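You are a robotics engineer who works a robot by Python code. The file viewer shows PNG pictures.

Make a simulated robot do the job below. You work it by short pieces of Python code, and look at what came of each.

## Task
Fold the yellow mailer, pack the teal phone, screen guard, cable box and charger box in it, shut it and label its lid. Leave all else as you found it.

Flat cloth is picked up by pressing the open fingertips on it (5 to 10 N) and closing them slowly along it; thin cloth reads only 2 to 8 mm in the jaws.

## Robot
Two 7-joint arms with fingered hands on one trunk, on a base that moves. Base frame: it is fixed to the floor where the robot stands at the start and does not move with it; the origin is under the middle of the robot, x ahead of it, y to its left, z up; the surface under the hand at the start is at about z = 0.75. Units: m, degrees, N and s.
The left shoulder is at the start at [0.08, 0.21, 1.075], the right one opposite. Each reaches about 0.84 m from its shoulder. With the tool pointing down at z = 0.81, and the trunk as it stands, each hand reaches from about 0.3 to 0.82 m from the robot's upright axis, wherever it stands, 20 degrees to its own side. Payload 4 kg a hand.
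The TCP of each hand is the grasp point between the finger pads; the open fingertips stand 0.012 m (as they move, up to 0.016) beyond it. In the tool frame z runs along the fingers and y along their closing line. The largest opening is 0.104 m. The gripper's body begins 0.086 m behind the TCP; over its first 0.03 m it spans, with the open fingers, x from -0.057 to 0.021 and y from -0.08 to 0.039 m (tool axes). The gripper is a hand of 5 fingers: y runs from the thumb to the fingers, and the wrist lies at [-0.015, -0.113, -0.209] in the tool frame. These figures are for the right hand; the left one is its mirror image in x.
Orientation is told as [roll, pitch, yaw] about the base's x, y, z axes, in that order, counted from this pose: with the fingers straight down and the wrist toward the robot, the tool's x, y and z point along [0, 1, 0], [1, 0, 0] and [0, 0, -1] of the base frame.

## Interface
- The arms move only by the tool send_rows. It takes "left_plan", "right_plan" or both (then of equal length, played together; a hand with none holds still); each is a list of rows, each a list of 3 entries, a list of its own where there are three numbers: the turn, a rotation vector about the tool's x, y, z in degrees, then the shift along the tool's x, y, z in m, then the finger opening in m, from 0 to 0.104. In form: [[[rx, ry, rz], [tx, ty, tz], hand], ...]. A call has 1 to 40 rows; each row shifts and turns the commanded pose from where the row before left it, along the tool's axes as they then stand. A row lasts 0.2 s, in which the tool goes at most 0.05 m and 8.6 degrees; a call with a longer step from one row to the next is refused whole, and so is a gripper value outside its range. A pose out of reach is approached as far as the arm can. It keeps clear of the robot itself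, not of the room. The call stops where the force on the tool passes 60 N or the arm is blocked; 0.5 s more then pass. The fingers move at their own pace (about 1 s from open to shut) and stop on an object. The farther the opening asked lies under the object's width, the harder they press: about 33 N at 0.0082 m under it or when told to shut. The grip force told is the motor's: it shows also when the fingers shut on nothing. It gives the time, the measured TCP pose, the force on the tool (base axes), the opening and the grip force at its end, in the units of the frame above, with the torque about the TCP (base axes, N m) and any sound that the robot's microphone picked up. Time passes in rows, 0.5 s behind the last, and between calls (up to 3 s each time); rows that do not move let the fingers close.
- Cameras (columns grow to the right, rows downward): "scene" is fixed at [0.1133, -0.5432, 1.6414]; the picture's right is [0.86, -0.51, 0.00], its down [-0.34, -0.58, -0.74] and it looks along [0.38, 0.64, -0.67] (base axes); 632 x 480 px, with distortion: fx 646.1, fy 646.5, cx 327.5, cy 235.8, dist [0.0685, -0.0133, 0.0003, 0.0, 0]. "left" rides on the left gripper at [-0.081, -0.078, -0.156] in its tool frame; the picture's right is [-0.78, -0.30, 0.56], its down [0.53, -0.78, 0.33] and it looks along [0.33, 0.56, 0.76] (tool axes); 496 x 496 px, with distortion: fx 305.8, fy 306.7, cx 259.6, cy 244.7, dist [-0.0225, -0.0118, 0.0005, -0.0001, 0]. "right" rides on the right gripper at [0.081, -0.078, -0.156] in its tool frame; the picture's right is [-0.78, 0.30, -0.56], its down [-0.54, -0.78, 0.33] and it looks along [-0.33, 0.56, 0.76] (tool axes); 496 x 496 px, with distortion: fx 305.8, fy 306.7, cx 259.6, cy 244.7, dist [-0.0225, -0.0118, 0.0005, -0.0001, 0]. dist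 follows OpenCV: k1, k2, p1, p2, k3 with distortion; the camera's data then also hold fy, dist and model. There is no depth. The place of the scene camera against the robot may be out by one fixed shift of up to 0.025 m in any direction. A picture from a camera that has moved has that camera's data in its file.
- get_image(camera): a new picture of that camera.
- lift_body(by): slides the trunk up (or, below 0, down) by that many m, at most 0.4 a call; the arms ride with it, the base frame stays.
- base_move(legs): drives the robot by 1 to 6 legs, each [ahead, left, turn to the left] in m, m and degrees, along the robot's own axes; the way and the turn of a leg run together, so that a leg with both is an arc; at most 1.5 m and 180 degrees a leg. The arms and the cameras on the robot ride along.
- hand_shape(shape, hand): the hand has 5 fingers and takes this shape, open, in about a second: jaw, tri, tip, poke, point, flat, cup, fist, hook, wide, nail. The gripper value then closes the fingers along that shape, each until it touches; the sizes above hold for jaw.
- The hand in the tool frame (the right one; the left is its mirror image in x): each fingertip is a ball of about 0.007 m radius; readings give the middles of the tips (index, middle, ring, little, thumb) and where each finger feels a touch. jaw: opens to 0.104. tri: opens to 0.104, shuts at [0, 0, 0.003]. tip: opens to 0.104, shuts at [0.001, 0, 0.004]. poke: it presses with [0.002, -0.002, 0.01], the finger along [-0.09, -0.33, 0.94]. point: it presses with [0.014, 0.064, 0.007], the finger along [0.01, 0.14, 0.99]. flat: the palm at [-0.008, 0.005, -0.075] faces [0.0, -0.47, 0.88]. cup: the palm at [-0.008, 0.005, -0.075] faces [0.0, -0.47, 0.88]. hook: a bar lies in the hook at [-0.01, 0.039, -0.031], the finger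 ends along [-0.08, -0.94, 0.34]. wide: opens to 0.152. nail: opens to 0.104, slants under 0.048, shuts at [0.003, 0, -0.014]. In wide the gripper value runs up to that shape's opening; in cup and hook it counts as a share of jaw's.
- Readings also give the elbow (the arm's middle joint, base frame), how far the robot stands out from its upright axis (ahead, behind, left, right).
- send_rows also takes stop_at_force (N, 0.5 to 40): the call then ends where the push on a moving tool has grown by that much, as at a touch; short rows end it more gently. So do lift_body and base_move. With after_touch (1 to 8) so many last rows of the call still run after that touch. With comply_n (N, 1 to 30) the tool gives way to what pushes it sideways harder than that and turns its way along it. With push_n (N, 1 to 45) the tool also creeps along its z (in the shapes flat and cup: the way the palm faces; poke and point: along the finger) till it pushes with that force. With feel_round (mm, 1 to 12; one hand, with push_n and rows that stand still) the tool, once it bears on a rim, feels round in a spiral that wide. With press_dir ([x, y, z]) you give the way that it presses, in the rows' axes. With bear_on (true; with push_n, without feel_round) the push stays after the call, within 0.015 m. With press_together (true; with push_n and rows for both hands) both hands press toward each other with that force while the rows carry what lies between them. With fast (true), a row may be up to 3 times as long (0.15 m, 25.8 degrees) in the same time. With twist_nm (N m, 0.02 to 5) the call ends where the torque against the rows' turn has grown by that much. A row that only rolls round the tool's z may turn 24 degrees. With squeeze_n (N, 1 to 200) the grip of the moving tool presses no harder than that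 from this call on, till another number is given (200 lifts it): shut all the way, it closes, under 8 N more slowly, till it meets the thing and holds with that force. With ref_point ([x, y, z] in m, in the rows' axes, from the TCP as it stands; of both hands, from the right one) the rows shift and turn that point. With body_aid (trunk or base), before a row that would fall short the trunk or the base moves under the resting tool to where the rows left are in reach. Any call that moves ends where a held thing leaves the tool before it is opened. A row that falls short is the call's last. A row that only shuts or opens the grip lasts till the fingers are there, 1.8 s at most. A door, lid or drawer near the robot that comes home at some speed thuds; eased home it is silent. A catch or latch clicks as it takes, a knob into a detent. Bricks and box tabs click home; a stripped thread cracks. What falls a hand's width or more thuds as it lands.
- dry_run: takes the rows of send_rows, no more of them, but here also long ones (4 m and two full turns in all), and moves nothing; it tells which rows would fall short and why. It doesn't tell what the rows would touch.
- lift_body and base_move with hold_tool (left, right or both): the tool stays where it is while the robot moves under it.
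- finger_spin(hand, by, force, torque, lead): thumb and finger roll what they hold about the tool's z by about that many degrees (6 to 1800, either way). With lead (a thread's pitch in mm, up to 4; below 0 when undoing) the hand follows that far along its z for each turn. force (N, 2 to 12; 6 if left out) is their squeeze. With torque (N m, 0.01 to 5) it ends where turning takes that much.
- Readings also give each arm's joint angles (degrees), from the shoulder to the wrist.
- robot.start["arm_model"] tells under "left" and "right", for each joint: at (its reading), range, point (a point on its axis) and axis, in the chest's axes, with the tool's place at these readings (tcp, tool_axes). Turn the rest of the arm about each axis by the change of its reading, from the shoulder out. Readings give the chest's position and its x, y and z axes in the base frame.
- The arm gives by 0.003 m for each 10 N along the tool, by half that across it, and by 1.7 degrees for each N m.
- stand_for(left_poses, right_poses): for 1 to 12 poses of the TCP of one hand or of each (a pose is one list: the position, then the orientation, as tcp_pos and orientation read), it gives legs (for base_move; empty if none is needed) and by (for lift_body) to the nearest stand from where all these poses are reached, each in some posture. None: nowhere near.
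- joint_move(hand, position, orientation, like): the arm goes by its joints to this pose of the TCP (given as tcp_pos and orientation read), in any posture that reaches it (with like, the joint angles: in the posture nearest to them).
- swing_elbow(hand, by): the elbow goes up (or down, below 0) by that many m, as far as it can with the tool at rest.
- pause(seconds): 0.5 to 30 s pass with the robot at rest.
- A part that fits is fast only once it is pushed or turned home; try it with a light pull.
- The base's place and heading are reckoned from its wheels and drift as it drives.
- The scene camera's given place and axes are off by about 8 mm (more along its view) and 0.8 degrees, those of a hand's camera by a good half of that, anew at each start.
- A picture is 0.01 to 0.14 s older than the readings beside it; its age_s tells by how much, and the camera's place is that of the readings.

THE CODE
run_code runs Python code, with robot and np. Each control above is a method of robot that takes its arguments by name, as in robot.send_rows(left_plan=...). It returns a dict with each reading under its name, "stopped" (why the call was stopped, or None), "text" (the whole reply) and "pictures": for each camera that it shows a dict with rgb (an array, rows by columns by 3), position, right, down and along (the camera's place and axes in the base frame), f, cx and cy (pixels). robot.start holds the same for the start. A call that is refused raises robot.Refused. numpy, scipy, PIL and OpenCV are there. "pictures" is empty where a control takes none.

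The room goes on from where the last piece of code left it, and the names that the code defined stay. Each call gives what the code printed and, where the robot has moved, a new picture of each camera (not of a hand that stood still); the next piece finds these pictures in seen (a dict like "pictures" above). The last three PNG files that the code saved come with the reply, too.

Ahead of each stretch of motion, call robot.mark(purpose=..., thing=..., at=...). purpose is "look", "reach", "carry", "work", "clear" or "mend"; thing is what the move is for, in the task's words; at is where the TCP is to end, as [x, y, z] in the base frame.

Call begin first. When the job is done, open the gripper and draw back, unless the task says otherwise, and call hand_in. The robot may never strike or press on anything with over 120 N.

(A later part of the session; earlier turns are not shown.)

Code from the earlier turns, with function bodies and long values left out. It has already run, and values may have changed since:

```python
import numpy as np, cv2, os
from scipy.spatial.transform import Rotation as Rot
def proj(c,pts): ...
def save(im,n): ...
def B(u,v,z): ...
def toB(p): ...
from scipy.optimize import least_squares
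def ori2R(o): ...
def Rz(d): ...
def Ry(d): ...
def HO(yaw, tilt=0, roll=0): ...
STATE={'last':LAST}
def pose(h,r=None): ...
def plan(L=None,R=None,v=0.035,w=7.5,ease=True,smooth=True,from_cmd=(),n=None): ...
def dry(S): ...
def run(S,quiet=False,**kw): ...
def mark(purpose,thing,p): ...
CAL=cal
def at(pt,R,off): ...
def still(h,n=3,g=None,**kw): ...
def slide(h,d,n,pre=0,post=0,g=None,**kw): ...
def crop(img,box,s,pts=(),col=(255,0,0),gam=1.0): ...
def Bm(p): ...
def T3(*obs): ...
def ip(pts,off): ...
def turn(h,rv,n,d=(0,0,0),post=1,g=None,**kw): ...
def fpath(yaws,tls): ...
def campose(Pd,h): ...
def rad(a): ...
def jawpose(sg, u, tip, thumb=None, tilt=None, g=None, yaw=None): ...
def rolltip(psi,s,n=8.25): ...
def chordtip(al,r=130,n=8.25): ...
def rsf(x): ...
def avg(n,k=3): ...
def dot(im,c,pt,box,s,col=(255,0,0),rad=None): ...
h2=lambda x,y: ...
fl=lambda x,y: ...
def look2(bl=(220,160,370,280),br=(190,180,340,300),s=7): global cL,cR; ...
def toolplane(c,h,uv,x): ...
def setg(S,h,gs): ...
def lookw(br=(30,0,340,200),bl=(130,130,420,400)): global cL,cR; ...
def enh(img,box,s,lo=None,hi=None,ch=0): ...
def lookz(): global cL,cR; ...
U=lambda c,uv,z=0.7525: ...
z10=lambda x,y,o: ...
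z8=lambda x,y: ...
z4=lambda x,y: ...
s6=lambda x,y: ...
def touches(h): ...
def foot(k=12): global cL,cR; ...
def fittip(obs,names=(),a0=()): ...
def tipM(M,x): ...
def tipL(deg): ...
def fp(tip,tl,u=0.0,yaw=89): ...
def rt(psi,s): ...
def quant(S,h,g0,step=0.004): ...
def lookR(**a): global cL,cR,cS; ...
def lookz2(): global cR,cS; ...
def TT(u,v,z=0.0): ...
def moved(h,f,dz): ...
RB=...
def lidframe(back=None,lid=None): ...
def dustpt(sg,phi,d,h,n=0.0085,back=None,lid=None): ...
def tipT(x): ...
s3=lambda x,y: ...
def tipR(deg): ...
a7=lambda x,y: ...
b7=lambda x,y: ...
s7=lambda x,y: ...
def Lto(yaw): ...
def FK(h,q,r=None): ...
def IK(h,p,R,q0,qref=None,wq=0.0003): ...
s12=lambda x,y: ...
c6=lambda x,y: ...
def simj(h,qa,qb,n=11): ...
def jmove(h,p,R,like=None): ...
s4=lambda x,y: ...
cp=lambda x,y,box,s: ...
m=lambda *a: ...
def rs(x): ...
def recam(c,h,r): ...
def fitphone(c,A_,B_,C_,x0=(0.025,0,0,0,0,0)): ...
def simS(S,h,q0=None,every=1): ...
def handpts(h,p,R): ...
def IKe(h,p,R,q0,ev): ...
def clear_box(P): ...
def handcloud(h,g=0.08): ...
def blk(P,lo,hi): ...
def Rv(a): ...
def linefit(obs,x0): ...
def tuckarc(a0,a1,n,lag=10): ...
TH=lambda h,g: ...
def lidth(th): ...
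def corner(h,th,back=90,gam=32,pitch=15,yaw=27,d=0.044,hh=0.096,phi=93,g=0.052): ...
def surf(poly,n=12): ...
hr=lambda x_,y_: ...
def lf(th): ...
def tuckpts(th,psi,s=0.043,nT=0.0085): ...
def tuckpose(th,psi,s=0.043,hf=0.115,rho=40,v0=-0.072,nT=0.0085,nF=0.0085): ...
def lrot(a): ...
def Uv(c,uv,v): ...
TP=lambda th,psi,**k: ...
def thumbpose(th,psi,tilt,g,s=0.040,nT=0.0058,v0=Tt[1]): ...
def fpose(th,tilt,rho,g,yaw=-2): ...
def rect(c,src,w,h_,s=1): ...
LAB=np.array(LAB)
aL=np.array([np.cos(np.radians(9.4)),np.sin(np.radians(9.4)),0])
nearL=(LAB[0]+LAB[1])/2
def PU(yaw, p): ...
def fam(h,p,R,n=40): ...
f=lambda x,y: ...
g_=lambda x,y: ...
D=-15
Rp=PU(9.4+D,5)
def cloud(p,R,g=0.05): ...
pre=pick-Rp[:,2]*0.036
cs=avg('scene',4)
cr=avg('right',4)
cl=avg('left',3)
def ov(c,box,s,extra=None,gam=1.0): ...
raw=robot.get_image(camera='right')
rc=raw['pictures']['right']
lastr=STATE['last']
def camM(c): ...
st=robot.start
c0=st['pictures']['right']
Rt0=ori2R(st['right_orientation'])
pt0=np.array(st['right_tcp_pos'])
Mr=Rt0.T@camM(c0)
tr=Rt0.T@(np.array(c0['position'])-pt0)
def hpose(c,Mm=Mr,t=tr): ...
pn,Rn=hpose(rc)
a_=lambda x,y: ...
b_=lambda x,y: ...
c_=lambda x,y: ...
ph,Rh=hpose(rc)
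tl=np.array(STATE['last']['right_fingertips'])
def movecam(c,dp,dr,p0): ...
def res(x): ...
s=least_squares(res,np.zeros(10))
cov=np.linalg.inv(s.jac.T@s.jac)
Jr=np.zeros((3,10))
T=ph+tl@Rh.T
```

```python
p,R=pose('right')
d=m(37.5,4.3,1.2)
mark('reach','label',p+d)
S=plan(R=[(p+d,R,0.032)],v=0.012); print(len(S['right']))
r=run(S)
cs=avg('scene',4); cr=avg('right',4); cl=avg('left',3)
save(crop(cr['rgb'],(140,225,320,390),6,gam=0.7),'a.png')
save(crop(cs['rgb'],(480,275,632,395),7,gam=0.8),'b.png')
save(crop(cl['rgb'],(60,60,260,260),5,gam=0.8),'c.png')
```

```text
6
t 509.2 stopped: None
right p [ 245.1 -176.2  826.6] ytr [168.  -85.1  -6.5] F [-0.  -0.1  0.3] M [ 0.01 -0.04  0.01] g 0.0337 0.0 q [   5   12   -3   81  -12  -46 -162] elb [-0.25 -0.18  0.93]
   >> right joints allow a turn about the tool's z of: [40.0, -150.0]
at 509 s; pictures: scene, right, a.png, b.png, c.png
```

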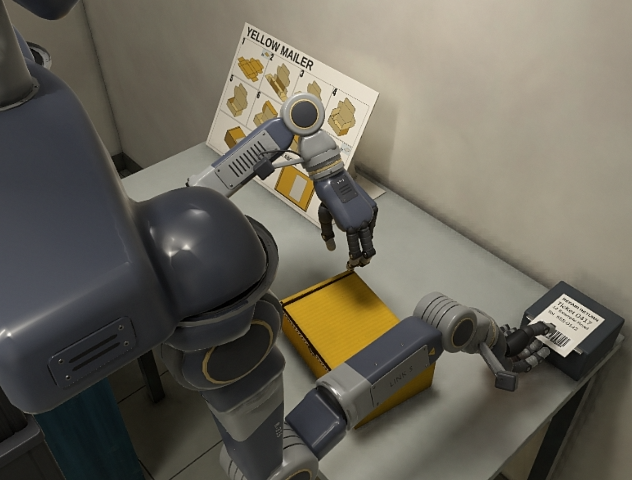

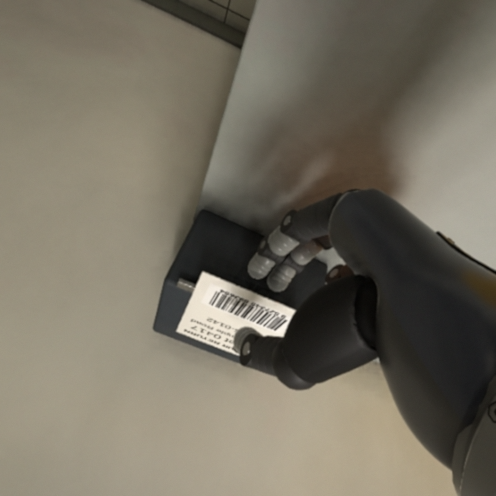

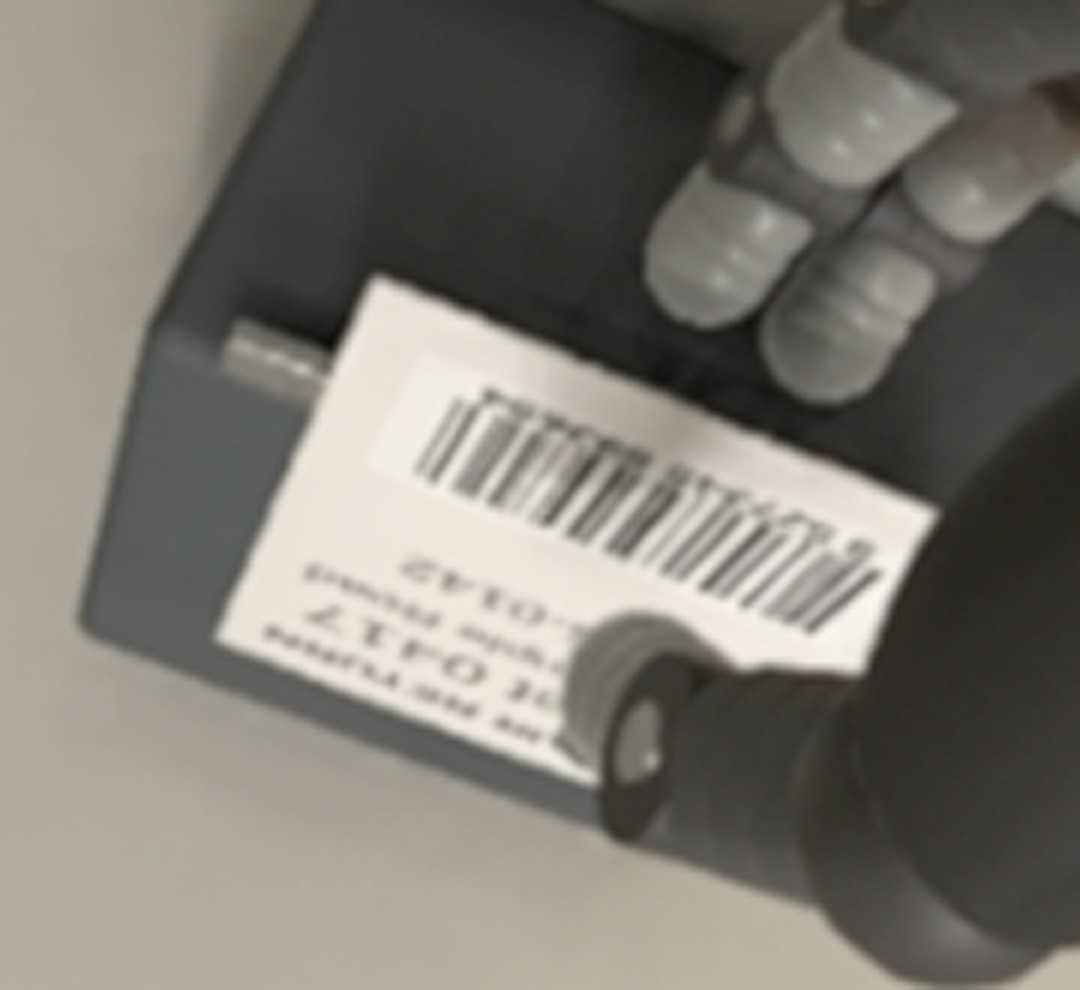

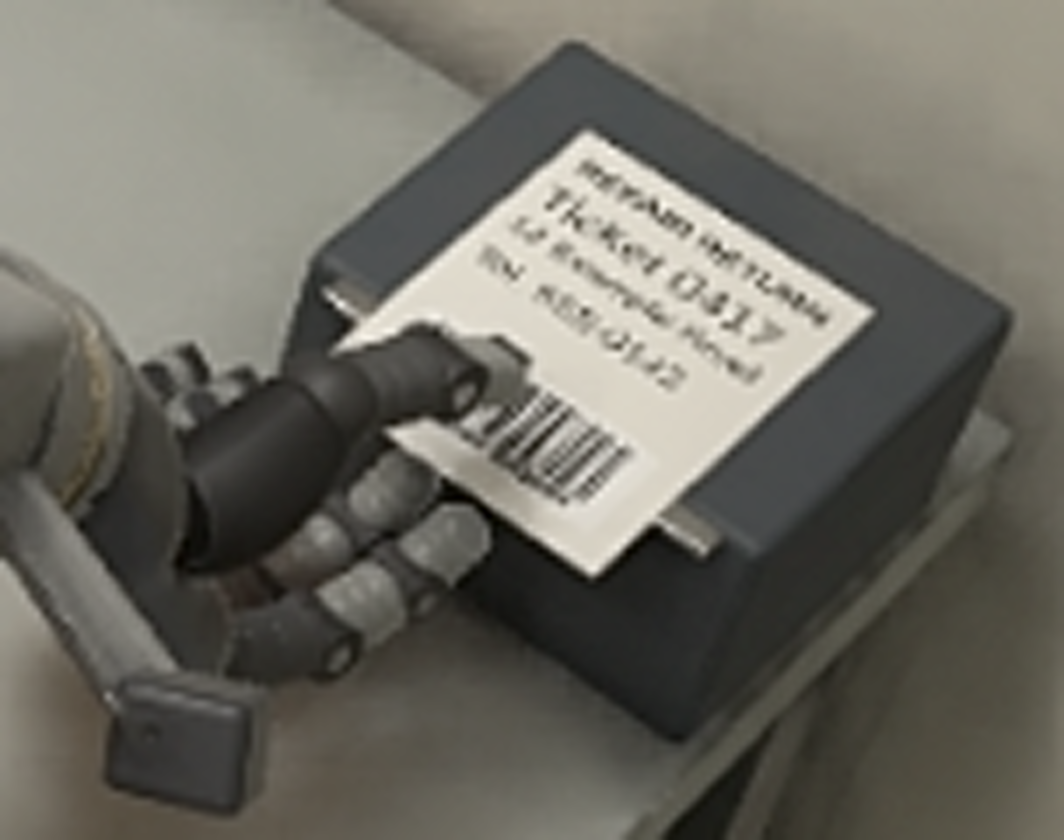

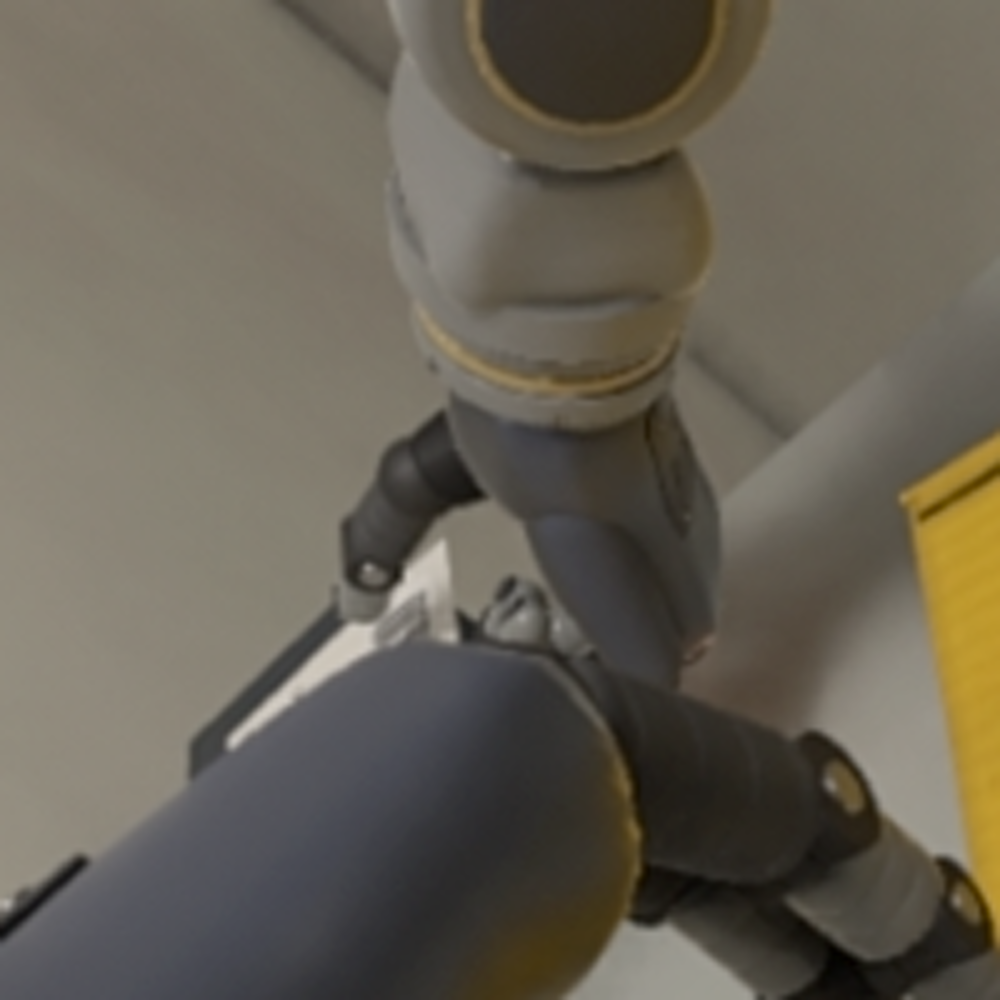

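```python
ph,Rh=hpose(robot.get_image(camera='right')['pictures']['right'])
def res2(x):
    dp,dr,dl,ez=x[:3],x[3:6],x[6:9],x[9]
    L=LAB+dl; c2=movecam(cr,dp,dr,ph)
    T=ph+dp+((tl+np.array([0,0,ez]))@Rh.T)@Rot.from_rotvec(dr).as_matrix().T
    uv=proj(c2,Bm(L)); r=[]
    r+=list(uv[1]-a_(376,273))+list(uv[2]-a_(214,638))
    for i,j,pt in ((0,1,a_(935,512)),(3,2,a_(595,783))):
        d=uv[i]-uv[j]; nn=np.array([-d[1],d[0]])/np.linalg.norm(d); r.append(nn@(np.array(pt)-uv[j]))
    us=proj(cs,Bm(L)); r+=list((us-np.array([b_(303,377),b_(594,576),b_(877,309),b_(586,128)])).ravel()*1.5)
    ul=proj(cl,Bm(L)); r+=list((ul[1]-c_(445,538))*0.7)+list((ul[2]-c_(227,745))*0.7)
    ut=proj(cs,Bm(T[[0,1,4]])); r+=list((ut-np.array([b_(458,532),b_(410,480),b_(497,378)])).ravel()*0.7)
    ut=proj(cl,Bm(T[[4]])); r+=list((ut[0]-c_(362,594))*0.5)
    r+=list(dp/0.01)+list(dr/0.012)+list(dl/0.003)+[ez/0.003]
    return np.array(r)
s2=least_squares(res2,np.zeros(10)); print(np.round(s2.x[:3]*1000,1),np.round(np.degrees(s2.x[3:6]),2),np.round(s2.x[6:]*1000,1),np.round(np.abs(s2.fun).max(),1))
real=ph+s2.x[:3]; nr=nearL+s2.x[6:9]; ball=real+Rh@np.array([0,0,0.0035])
depth=(ball-nr)@aL; print('depth',depth*1000,'dz',(ball-nr)[2]*1000)
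if 0.006<depth<0.013 and abs((ball-nr)[2])<0.003:
    mark('reach','label',pose('right')[0])
    r=still('right',n=4,g=0.0,squeeze_n=12)
    print(r['right_touch'],r['right_fingertips'])
    cs=avg('scene',3); cr=avg('right',3)
    save(crop(cr['rgb'],(140,225,320,390),6,gam=0.7),'a.png')
    save(crop(cs['rgb'],(480,275,632,395),7,gam=0.8),'b.png')
```

```text
[-3.3 -4.8 -1.1] [-0.44 -0.1  -0.19] [-0.9 -0.4  1.4  1.2] 1.3
depth 6.726921982646628 dz 1.120189259242621
t 512.0 stopped: None
right p [ 244.6 -176.   826.8] ytr [168.2 -85.   -6.4] F [-0.5 -0.4  0.7] M [-0.05  0.05  0.01] g 0.0 11.5 q [   5   12   -3   81  -12  -46 -162] elb [-0.25 -0.18  0.93]
   >> left_mean force: [-0.06, 0.07, -0.05]
   >> right_mean force: [0.02, 0.05, 0.18]
   >> right_touch: [[0.0085, -0.0028, 0.0034], [-0.0088, -0.0021, 0.0026], -, -, [-0.0001, -0.0029, 0.0027]]
   >> right joints allow a turn about the tool's z of: [40.0, -150.0]
[[0.0085, -0.0028, 0.0034], [-0.0088, -0.0021, 0.0026], None, None, [-0.0001, -0.0029, 0.0027]] [[0.0097, 0.0033, 0.0025], [-0.0092, 0.0024, 0.0039], [-0.0247, -0.0065, -0.0635], [-0.0357, -0.0064, -0.0684], [0.0006, -0.0074, 0.0031]]
at 512 s; pictures: scene, right, a.png, b.png
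```

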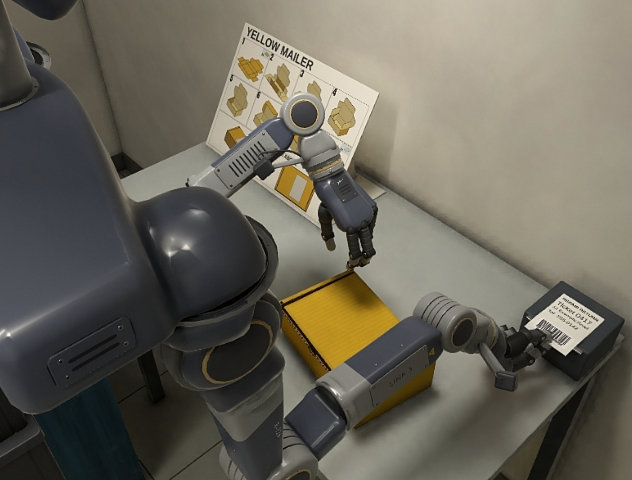

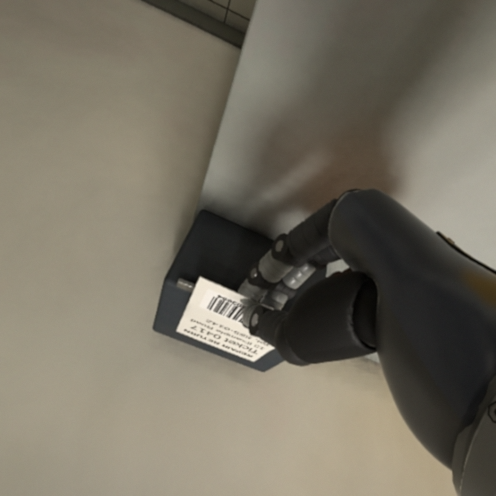

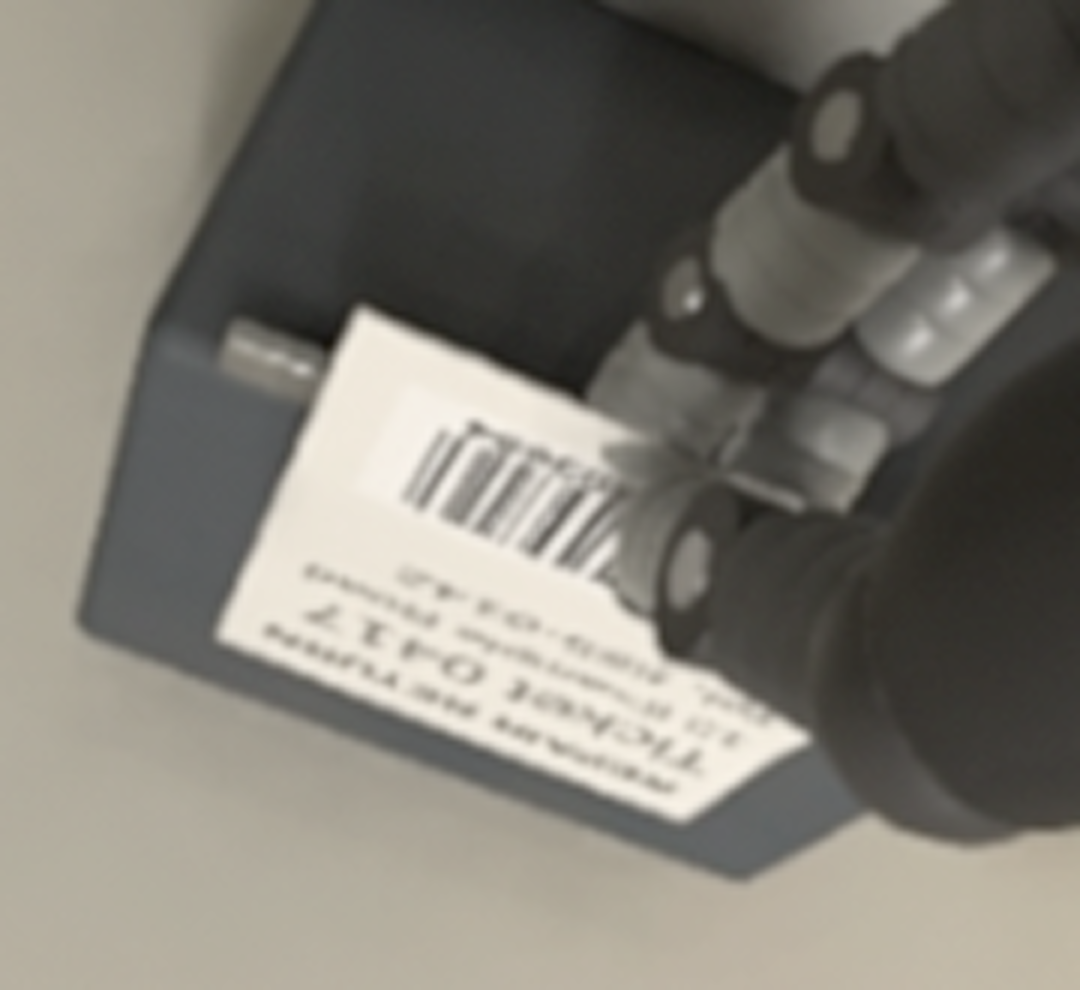

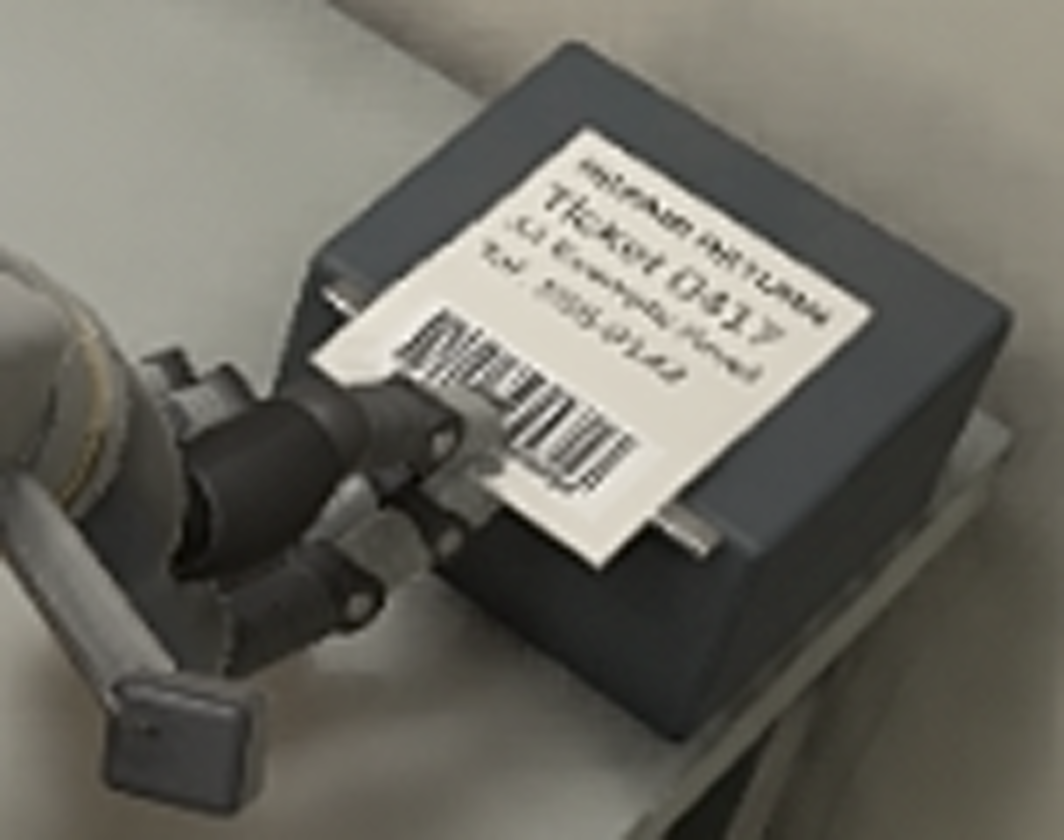

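```python
p,R=pose('right')
d=-aL*0.018+m(0,0,20)
mark('work','label',p+d)
r=slide('right',d,6,stop_at_force=4)
print(r['right_touch'])
cs=avg('scene',3); cr=avg('right',3)
save(crop(cr['rgb'],(140,225,340,410),5,gam=0.7),'a.png')
save(crop(cs['rgb'],(480,275,632,395),7,gam=0.8),'b.png')
```

```text
t 513.6 stopped: None
right p [ 228.  -178.9  848. ] ytr [167.8 -85.   -6.7] F [ 0.2 -0.   0. ] M [ 0.    0.01 -0.01] g 0.0 12.0 q [   5    9   -3   88  -11  -50 -163] elb [-0.26 -0.18  0.93]
   >> right_touch: [[0.0098, -0.0015, 0.0029], [-0.0092, -0.0037, 0.0028], -, -, [0.0001, -0.0025, 0.0037]]
   >> right joints allow a turn about the tool's z of: [40.0, -130.0]
[[0.0098, -0.0015, 0.0029], [-0.0092, -0.0037, 0.0028], None, None, [0.0001, -0.0025, 0.0037]]
at 514 s; pictures: scene, right, a.png, b.png
```

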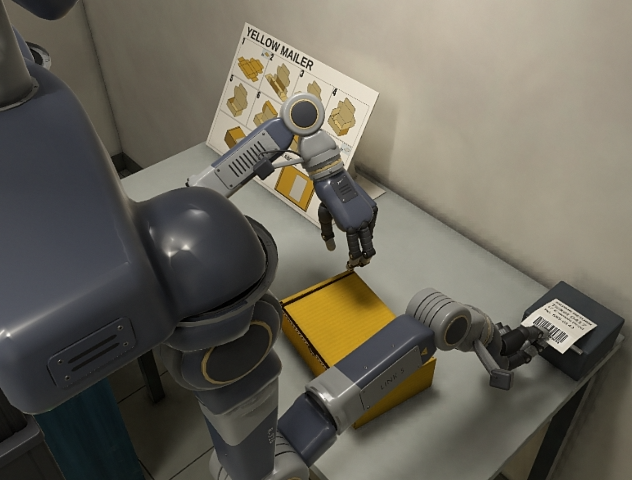

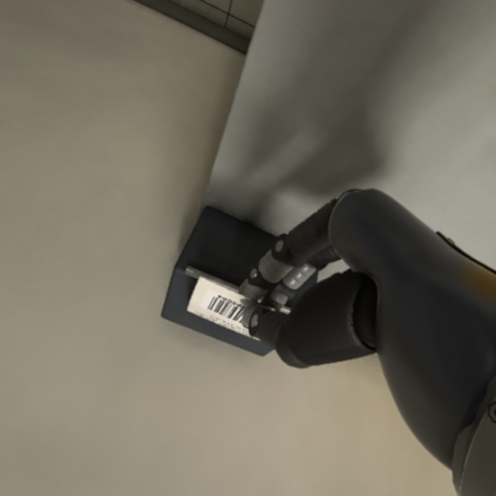

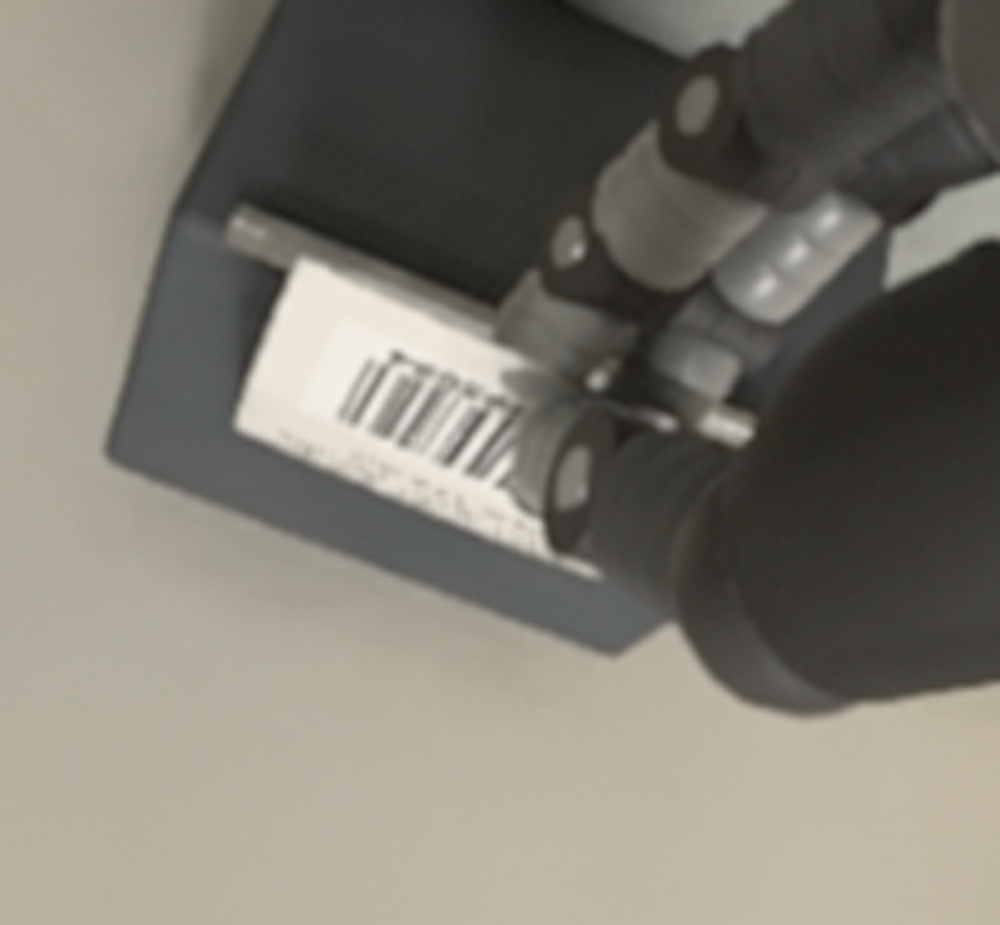

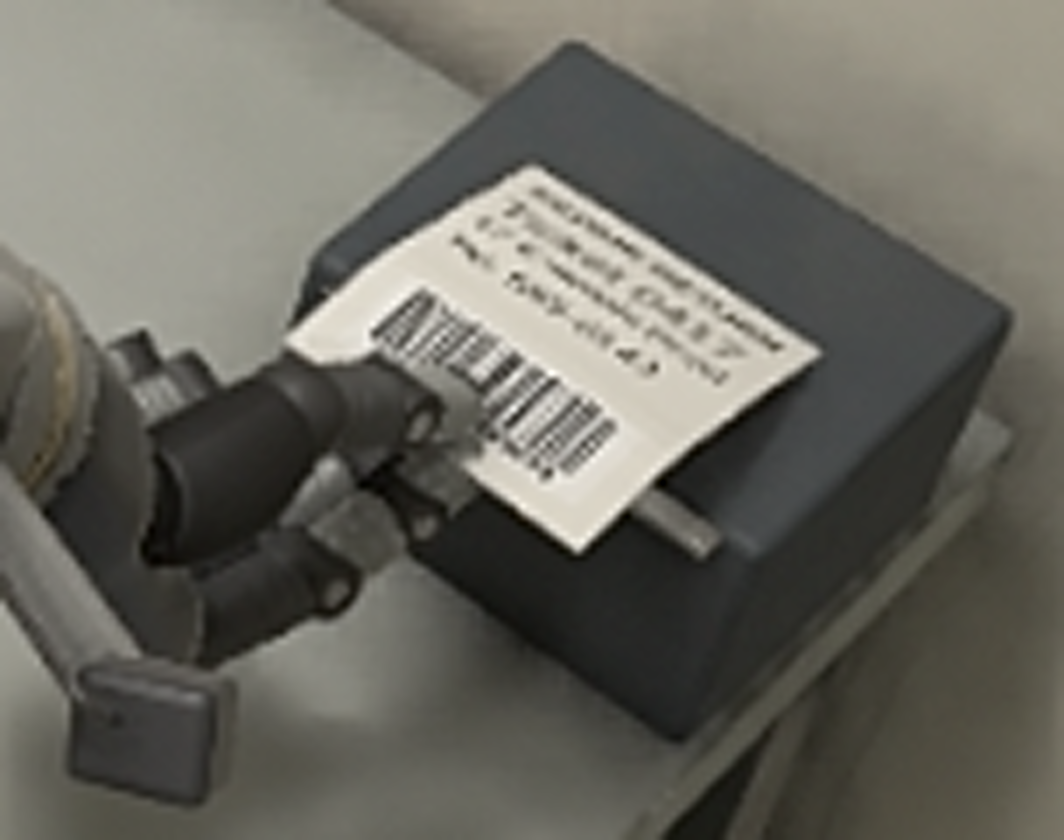

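```python
p,R=pose('right')
Rq=PU(D,5); hov=m(-48,-18,897)
S=plan(R=[(p+m(-22,-4,25),R),(m(130,-150,902),PU(-8,5)),(m(30,-75,904),PU(-12,5)),(hov,Rq)],v=0.022)
print(len(S['right'])); simS(S,'right',every=3); dry(S)
mark('carry','label',hov)
r=run(S); print(r['right_touch'])
cs=avg('scene',3); cr=avg('right',3); cl=avg('left',3)
save(crop(cr['rgb'],(100,180,360,410),4,gam=0.8),'a.png')
save(crop(cs['rgb'],(260,250,450,440),5,gam=0.8),'b.png')
save(crop(cl['rgb'],(200,50,496,380),3.5,gam=0.8),'c.png')
```

```text
18
0 [ 228. -179.  848.] [167.8 -85.   -6.7] [   5    9   -3   87  -11  -50 -163] 0.0 step 0
3 [ 189. -180.  883.] [168.8 -85.   -5.1] [   5    4   -3  100  -12  -57 -163] 0.0 step 5
6 [ 134. -152.  902.] [171.8 -85.   -0.4] [   0   -4   -8  111  -21  -63 -153] 0.0 step 4
9 [  81. -116.  903.] [170. -85.  -0.] [  -5  -10  -16  115  -34  -69 -138] 0.0 step 5
12 [ 30. -75. 904.] [168. -85.  -0.] [ -11  -11  -27  116  -45  -79 -124] 0.0 step 5
15 [-22. -37. 900.] [166. -85.   0.] [ -17   -9  -38  113  -52  -91 -111] 0.0 step 4
17 rows; every row is in reach
right fingertips at the last pose, as now bent (base frame): [[0.45, -0.009, 0.891], [0.455, 0.009, 0.892], [0.392, 0.04, 0.904], [0.389, 0.053, 0.905], [0.452, 0.0, 0.902]]
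t 518.2 stopped: None
right p [-46.9 -15.2 896.1] ytr [169.7 -85.    5.1] F [ 0.1 -0.7 -0.1] M [-0.01  0.02  0.04] g 0.0 11.9 q [ -22   -6  -43  110  -53  -99 -103] elb [-0.32 -0.22  0.93]
   >> right_touch: [[0.009, -0.0034, 0.0023], [-0.0095, -0.0028, 0.003], -, -, [0.0001, -0.0031, 0.0027]]
   >> right joints allow a turn about the tool's z of: [70.0, -20.0]
[[0.009, -0.0034, 0.0023], [-0.0095, -0.0028, 0.003], None, None, [0.0001, -0.0031, 0.0027]]
at 518 s; pictures: scene, right, a.png, b.png, c.png
```

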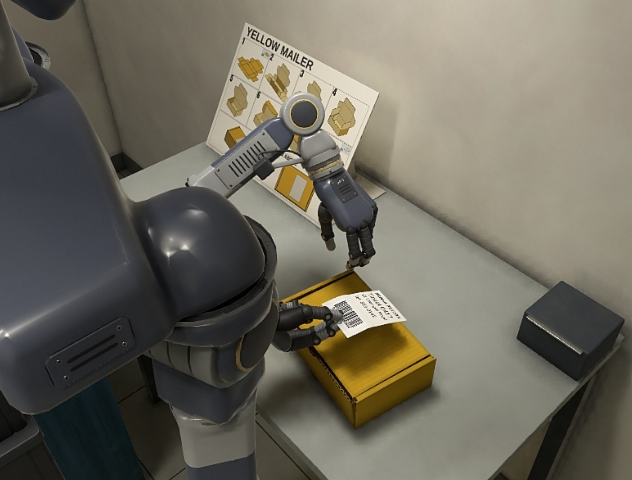

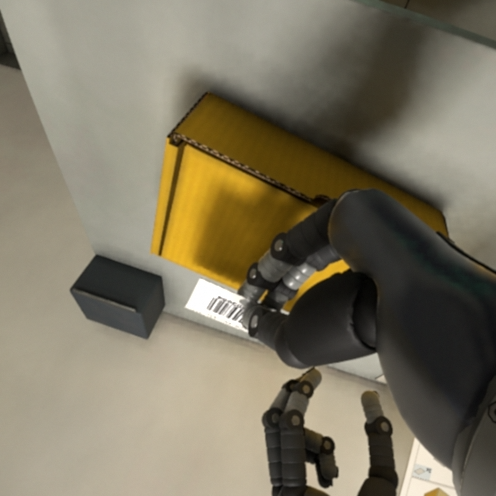

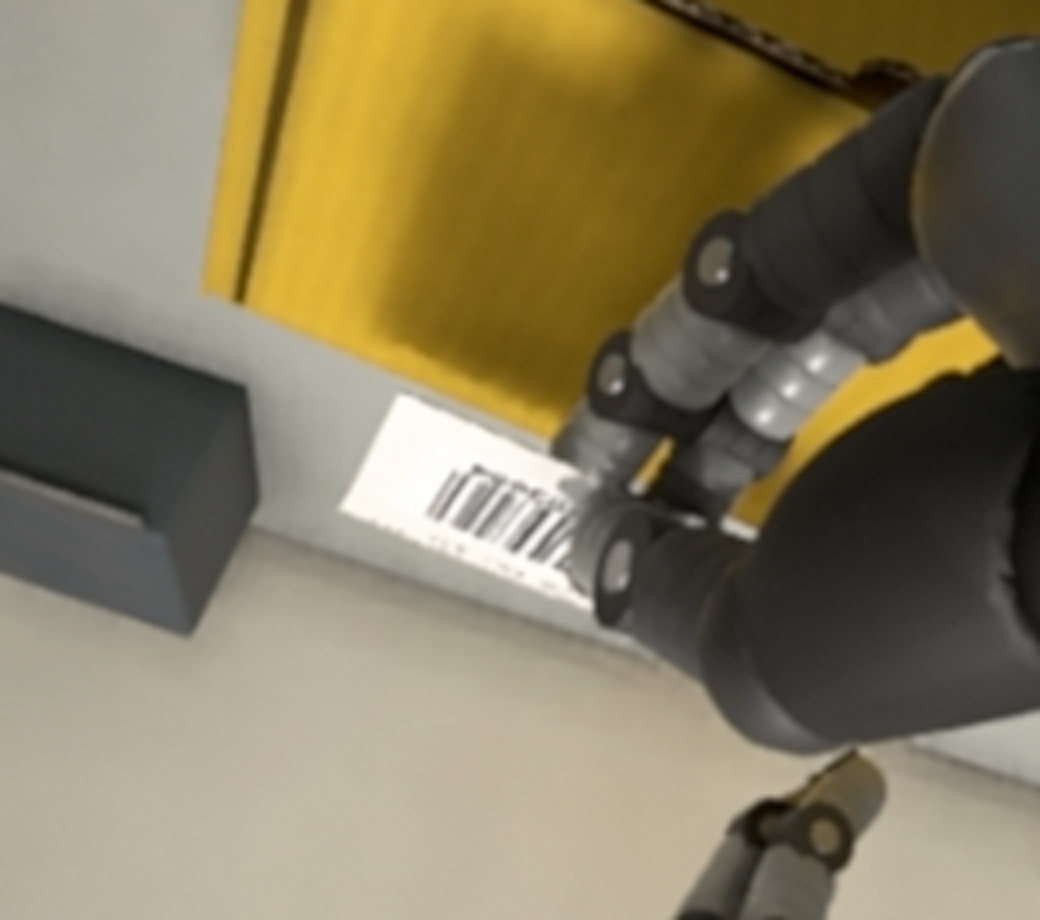

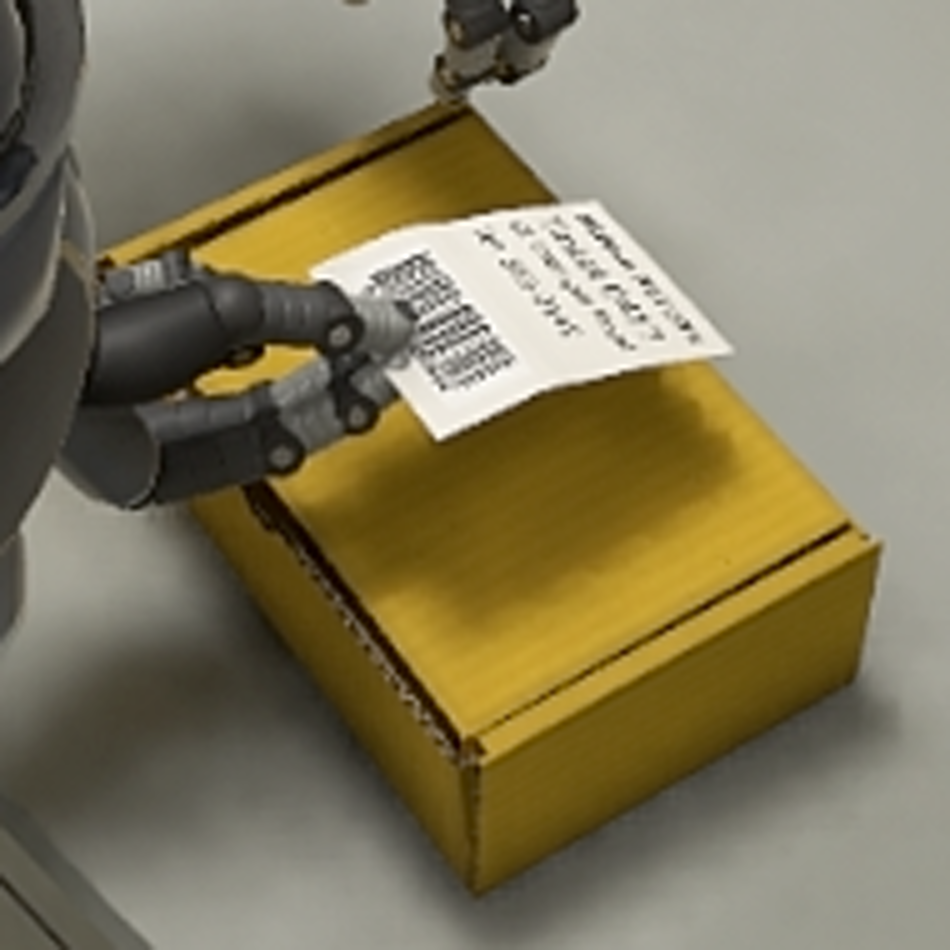

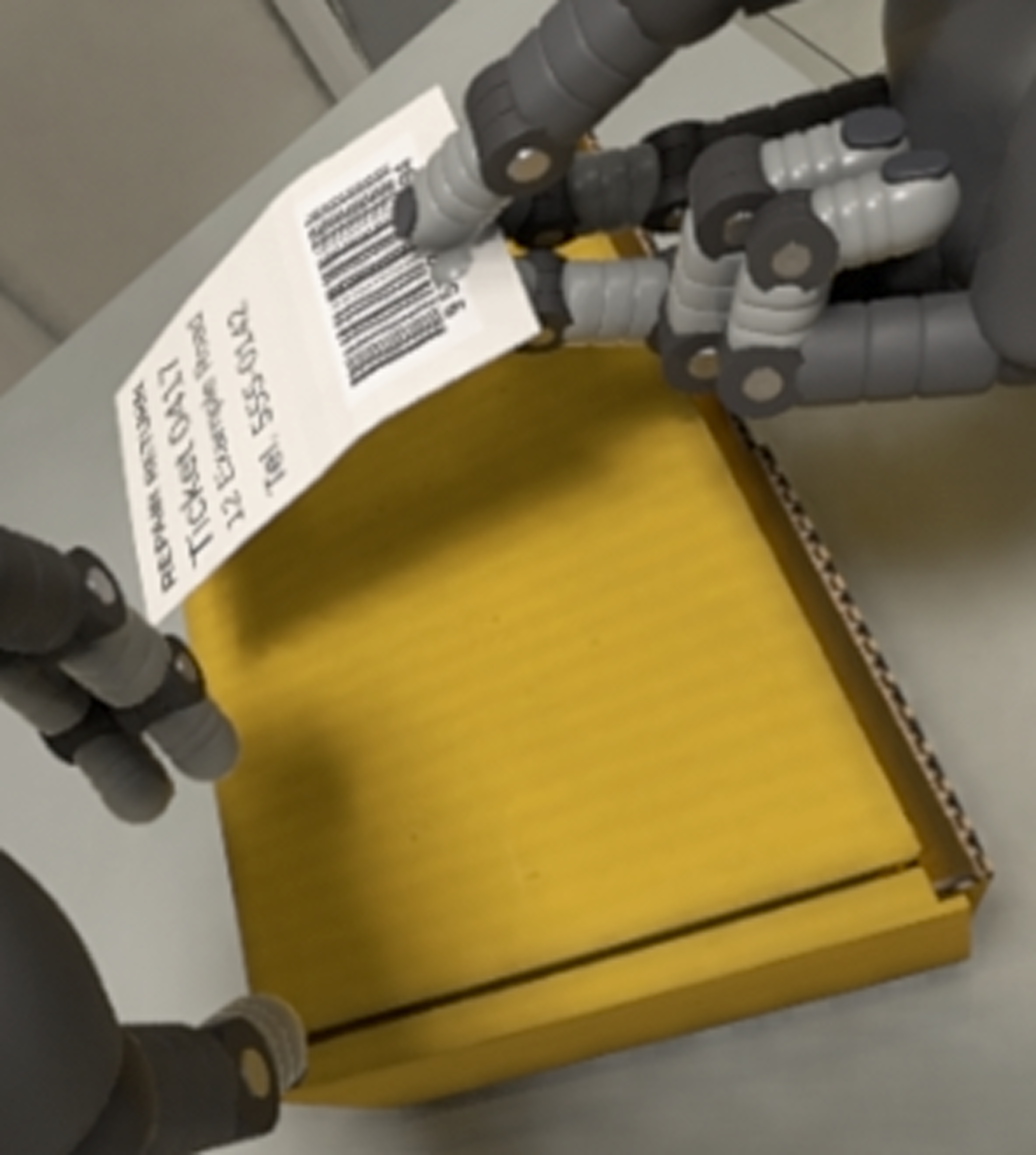

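```python
s_=lambda x,y:cp(x,y,(260,250),5); l_=lambda x,y:cp(x,y,(200,50),3.5); r_=lambda x,y:cp(x,y,(100,180),4)
LP={}
for nm,a,b in (('NL',(310,268),(541,330)),('NR',(437,441),(439,85)),('FR',(733,353),(115,392)),('FL',(595,199),(152,626)),('BL',(410,225),(358,438)),('BR',(545,391),(281,192))):
    print(nm,end=' '); LP[nm]=T3((cs,s_(*a)),(cl,l_(*b)))
print('NR with right'); T3((cs,s_(437,441)),(cl,l_(439,85)),(cr,r_(397,394)))
for a,b in (('NL','NR'),('FL','FR'),('BL','BR'),('NL','BL'),('NR','BR'),('BL','FL'),('BR','FR')):
    d=LP[b]-LP[a]; print(a,b,round(np.linalg.norm(d)*1000,1),'yaw',round(np.degrees(np.arctan2(d[1],d[0])),1),'el',round(np.degrees(np.arcsin(d[2]/np.linalg.norm(d))),1))
for nm,uv,z in (('BR',s_(882,545),.827),('BL',s_(468,101),.827),('FR',s_(483,765),.827),('lidBR',s_(850,523),.826),('lidBL',s_(465,117),.826),('botFR',s_(480,897),.752),('botBR',s_(856,680),.752)): print(nm,U(cs,uv,z))
print(pose('right')[0], Rot.from_matrix(Rq.T@pose('right')[1]).as_rotvec(degrees=True))
```

```text
NL [-52.7  18.8 899.6] [[-0.9, 0.4], [-2.5, 0.4]]
NR [-55.7 -57.9 898.5] [[-0.3, 0.2], [-0.8, 0.2]]
FR [ 53.6 -62.3 873.4] [[-0.1, 0.1], [-0.1, 0.0]]
FL [ 55.7  14.8 871.5] [[-0.5, 0.5], [-1.2, 0.2]]
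BL [-14.9  18.4 897.7] [[-0.4, 0.3], [-1.1, 0.2]]
BR [-16.2 -59.  897.7] [[0.4, -0.3], [0.8, -0.2]]
NR with right
[-55.3 -57.2 900.5] [[-0.4, -1.1], [-2.1, -1.0], [0.9, -4.3]]
NL NR 76.8 yaw -92.2 el -0.8
FL FR 77.1 yaw -91.6 el 1.4
BL BR 77.4 yaw -90.9 el 0.0
NL BL 37.8 yaw -0.6 el -2.9
NR BR 39.5 yaw -1.5 el -1.2
BL FL 75.4 yaw -2.9 el -20.3
BR FR 74.0 yaw -2.7 el -19.2
BR [  72.4 -119.5  827. ]
BL [ 72.9 110.8 827. ]
FR [ -77.5 -118.1  827. ]
lidBR [  70.  -107.1  826. ]
lidBL [ 68.1 105.5 826. ]
botFR [ -75.2 -116.8  752. ]
botBR [  73.6 -117.6  752. ]
[-0.04691085 -0.01520781  0.8961    ] [ 0.01820432  0.42189299 -0.40876152]
at 518 s; pictures: none, as the robot has not moved
```

```python
p,R=pose('right'); N0=(LP['NL']+LP['NR'])/2; offN=R.T@(N0-p); print(offN*1000)
Rrel=PU(D,5).T@R
def RN(pitch,dy): return Rz(dy)@Ry(pitch-5)@R     # pitch about the label's cross axis
print(RN(20,0)[:,2])
R1=RN(12,1.3); R2=RN(20,1.3)
w1=at(m(-51.5,-20.6,866),R1,offN); w2=at(m(-56.5,-20.6,851.5),R2,offN); print(w1*1000,w2*1000)
pL,RL=pose('left'); RLp=HO(-86,0,0)
S=plan(R=[(w1,R1),(w2,R2)],L=[(m(37,50,902),HO(-82,0,0)),(m(36,0,888),HO(-85,0,0)),(m(36,-20.6,864),RLp)],n=12)
S=setg(S,'right',lambda i:0.0); S=setg(S,'left',lambda i:0.040)
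for a,b in zip(S['left'],S['right']): print(np.round(a[0]*1000),np.round((b[0]+b[1]@offN)*1000,1))
dry(S)
mark('carry','label',w2)
r=run(S); print(r['right_touch'],r['left_touch'])
cs=avg('scene',3); cr=avg('right',3); cl=avg('left',3)
save(crop(cr['rgb'],(100,150,360,380),4,gam=0.9),'a.png')
save(crop(cs['rgb'],(260,250,450,440),5,gam=0.8),'b.png')
save(crop(cl['rgb'],(170,130,496,460),3,gam=0.8),'c.png')
```

```text
[ 6.16053495 -2.3618995  -6.13204845]
[ 0.90515623 -0.26494622 -0.33240893]
[-44.6918132  -16.09262131 862.19672402] [-50.2882083  -16.10615541 846.77223275]
[ 37.  95. 901.] [-54.2 -19.6 899. ]
[ 37.  89. 901.] [-53.8 -19.7 895.8]
[ 37.  77. 902.] [-53.  -19.9 889.2]
[ 37.  66. 902.] [-52.4 -20.1 882.7]
[ 37.  54. 902.] [-52.  -20.4 876.1]
[ 37.  42. 902.] [-51.7 -20.5 870.3]
[ 37.  31. 900.] [-51.5 -20.6 865.8]
[ 36.  19. 896.] [-51.6 -20.6 862.1]
[ 36.   8. 892.] [-52.2 -20.6 858.6]
[ 36.  -2. 887.] [-53.1 -20.6 855.7]
[ 36. -11. 879.] [-54.2 -20.6 853.3]
[ 36. -18. 869.] [-55.7 -20.6 851.9]
[ 36. -21. 864.] [-56.5 -20.6 851.5]
12 rows; every row is in reach
left fingertips at the last pose, as now bent (base frame): [[0.525, -0.028, 0.857], [0.543, -0.026, 0.857], [0.555, 0.009, 0.917], [0.566, 0.011, 0.924], [0.528, 0.027, 0.859]]
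right fingertips at the last pose, as now bent (base frame): [[0.447, -0.01, 0.843], [0.451, 0.008, 0.841], [0.392, 0.038, 0.869], [0.39, 0.05, 0.87], [0.451, -0.001, 0.853]]
t 521.0 stopped: None
left p [ 35.8 -21.1 861.5] ytr [-85.9  -0.2  -0.1] F [ 0.9  0.7 -0.3] M [-0.01  0.02  0.01] g 0.041 0.0 q [-25  33  -5  75  36 -90 -60] elb [-0.22  0.19  0.96]
right p [-51.2 -16.3 845.4] ytr [177.6 -70.2  11.8] F [0.3 1.6 5.3] M [ 0.08  0.09 -0.06] g 0.0 12.3 q [ -18   -4  -39  108  -37  -99 -109] elb [-0.32 -0.21  0.93]
   >> right_touch: [[0.008, -0.003, 0.0032], [-0.009, -0.0046, 0.003], -, -, [-0.0004, -0.0039, 0.0033]]
   >> left joints allow a turn about the tool's z of: [100.0, -50.0]
   >> right joints allow a turn about the tool's z of: [90.0, -20.0]
Traceback (most recent call last):
  File "code318", line 13, in <module>
    r=run(S); print(r['right_touch'],r['left_touch'])
                                     ~^^^^^^^^^^^^^^
KeyError: 'left_touch'
at 521 s; pictures: scene, right, left
```

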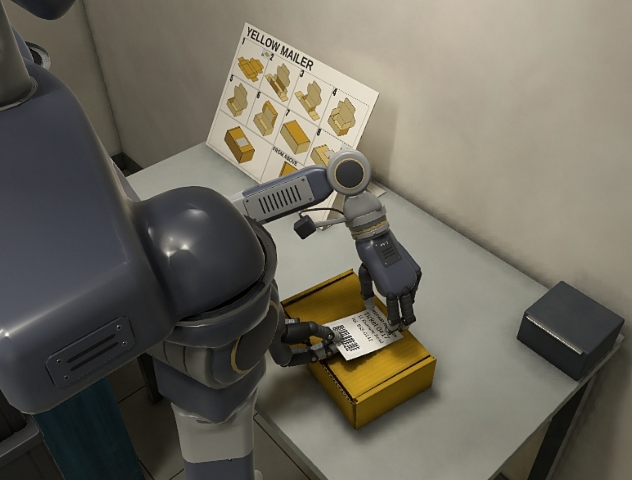

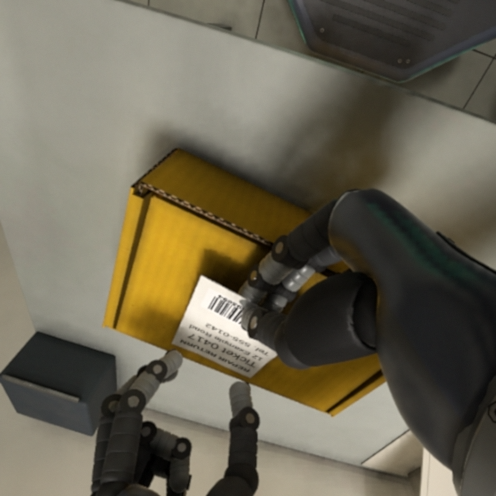

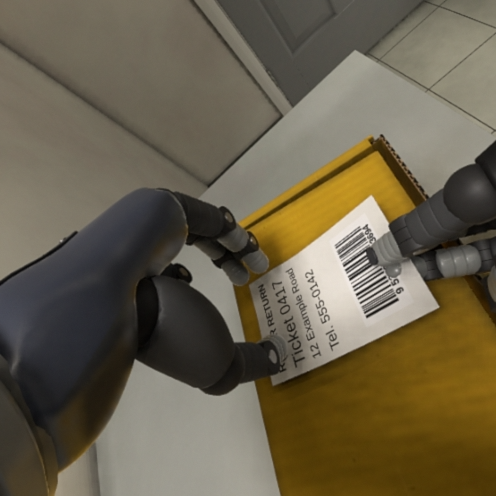

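```python
cs=avg('scene',3); cr=avg('right',3); cl=avg('left',3)
save(crop(cr['rgb'],(90,130,400,430),3.5,gam=0.8),'a.png')
save(crop(cs['rgb'],(260,250,450,440),5,gam=0.8),'b.png')
save(crop(cl['rgb'],(200,110,496,410),3.5,gam=0.8),'c.png')
```

```text
at 521 s; pictures: a.png, b.png, c.png
```

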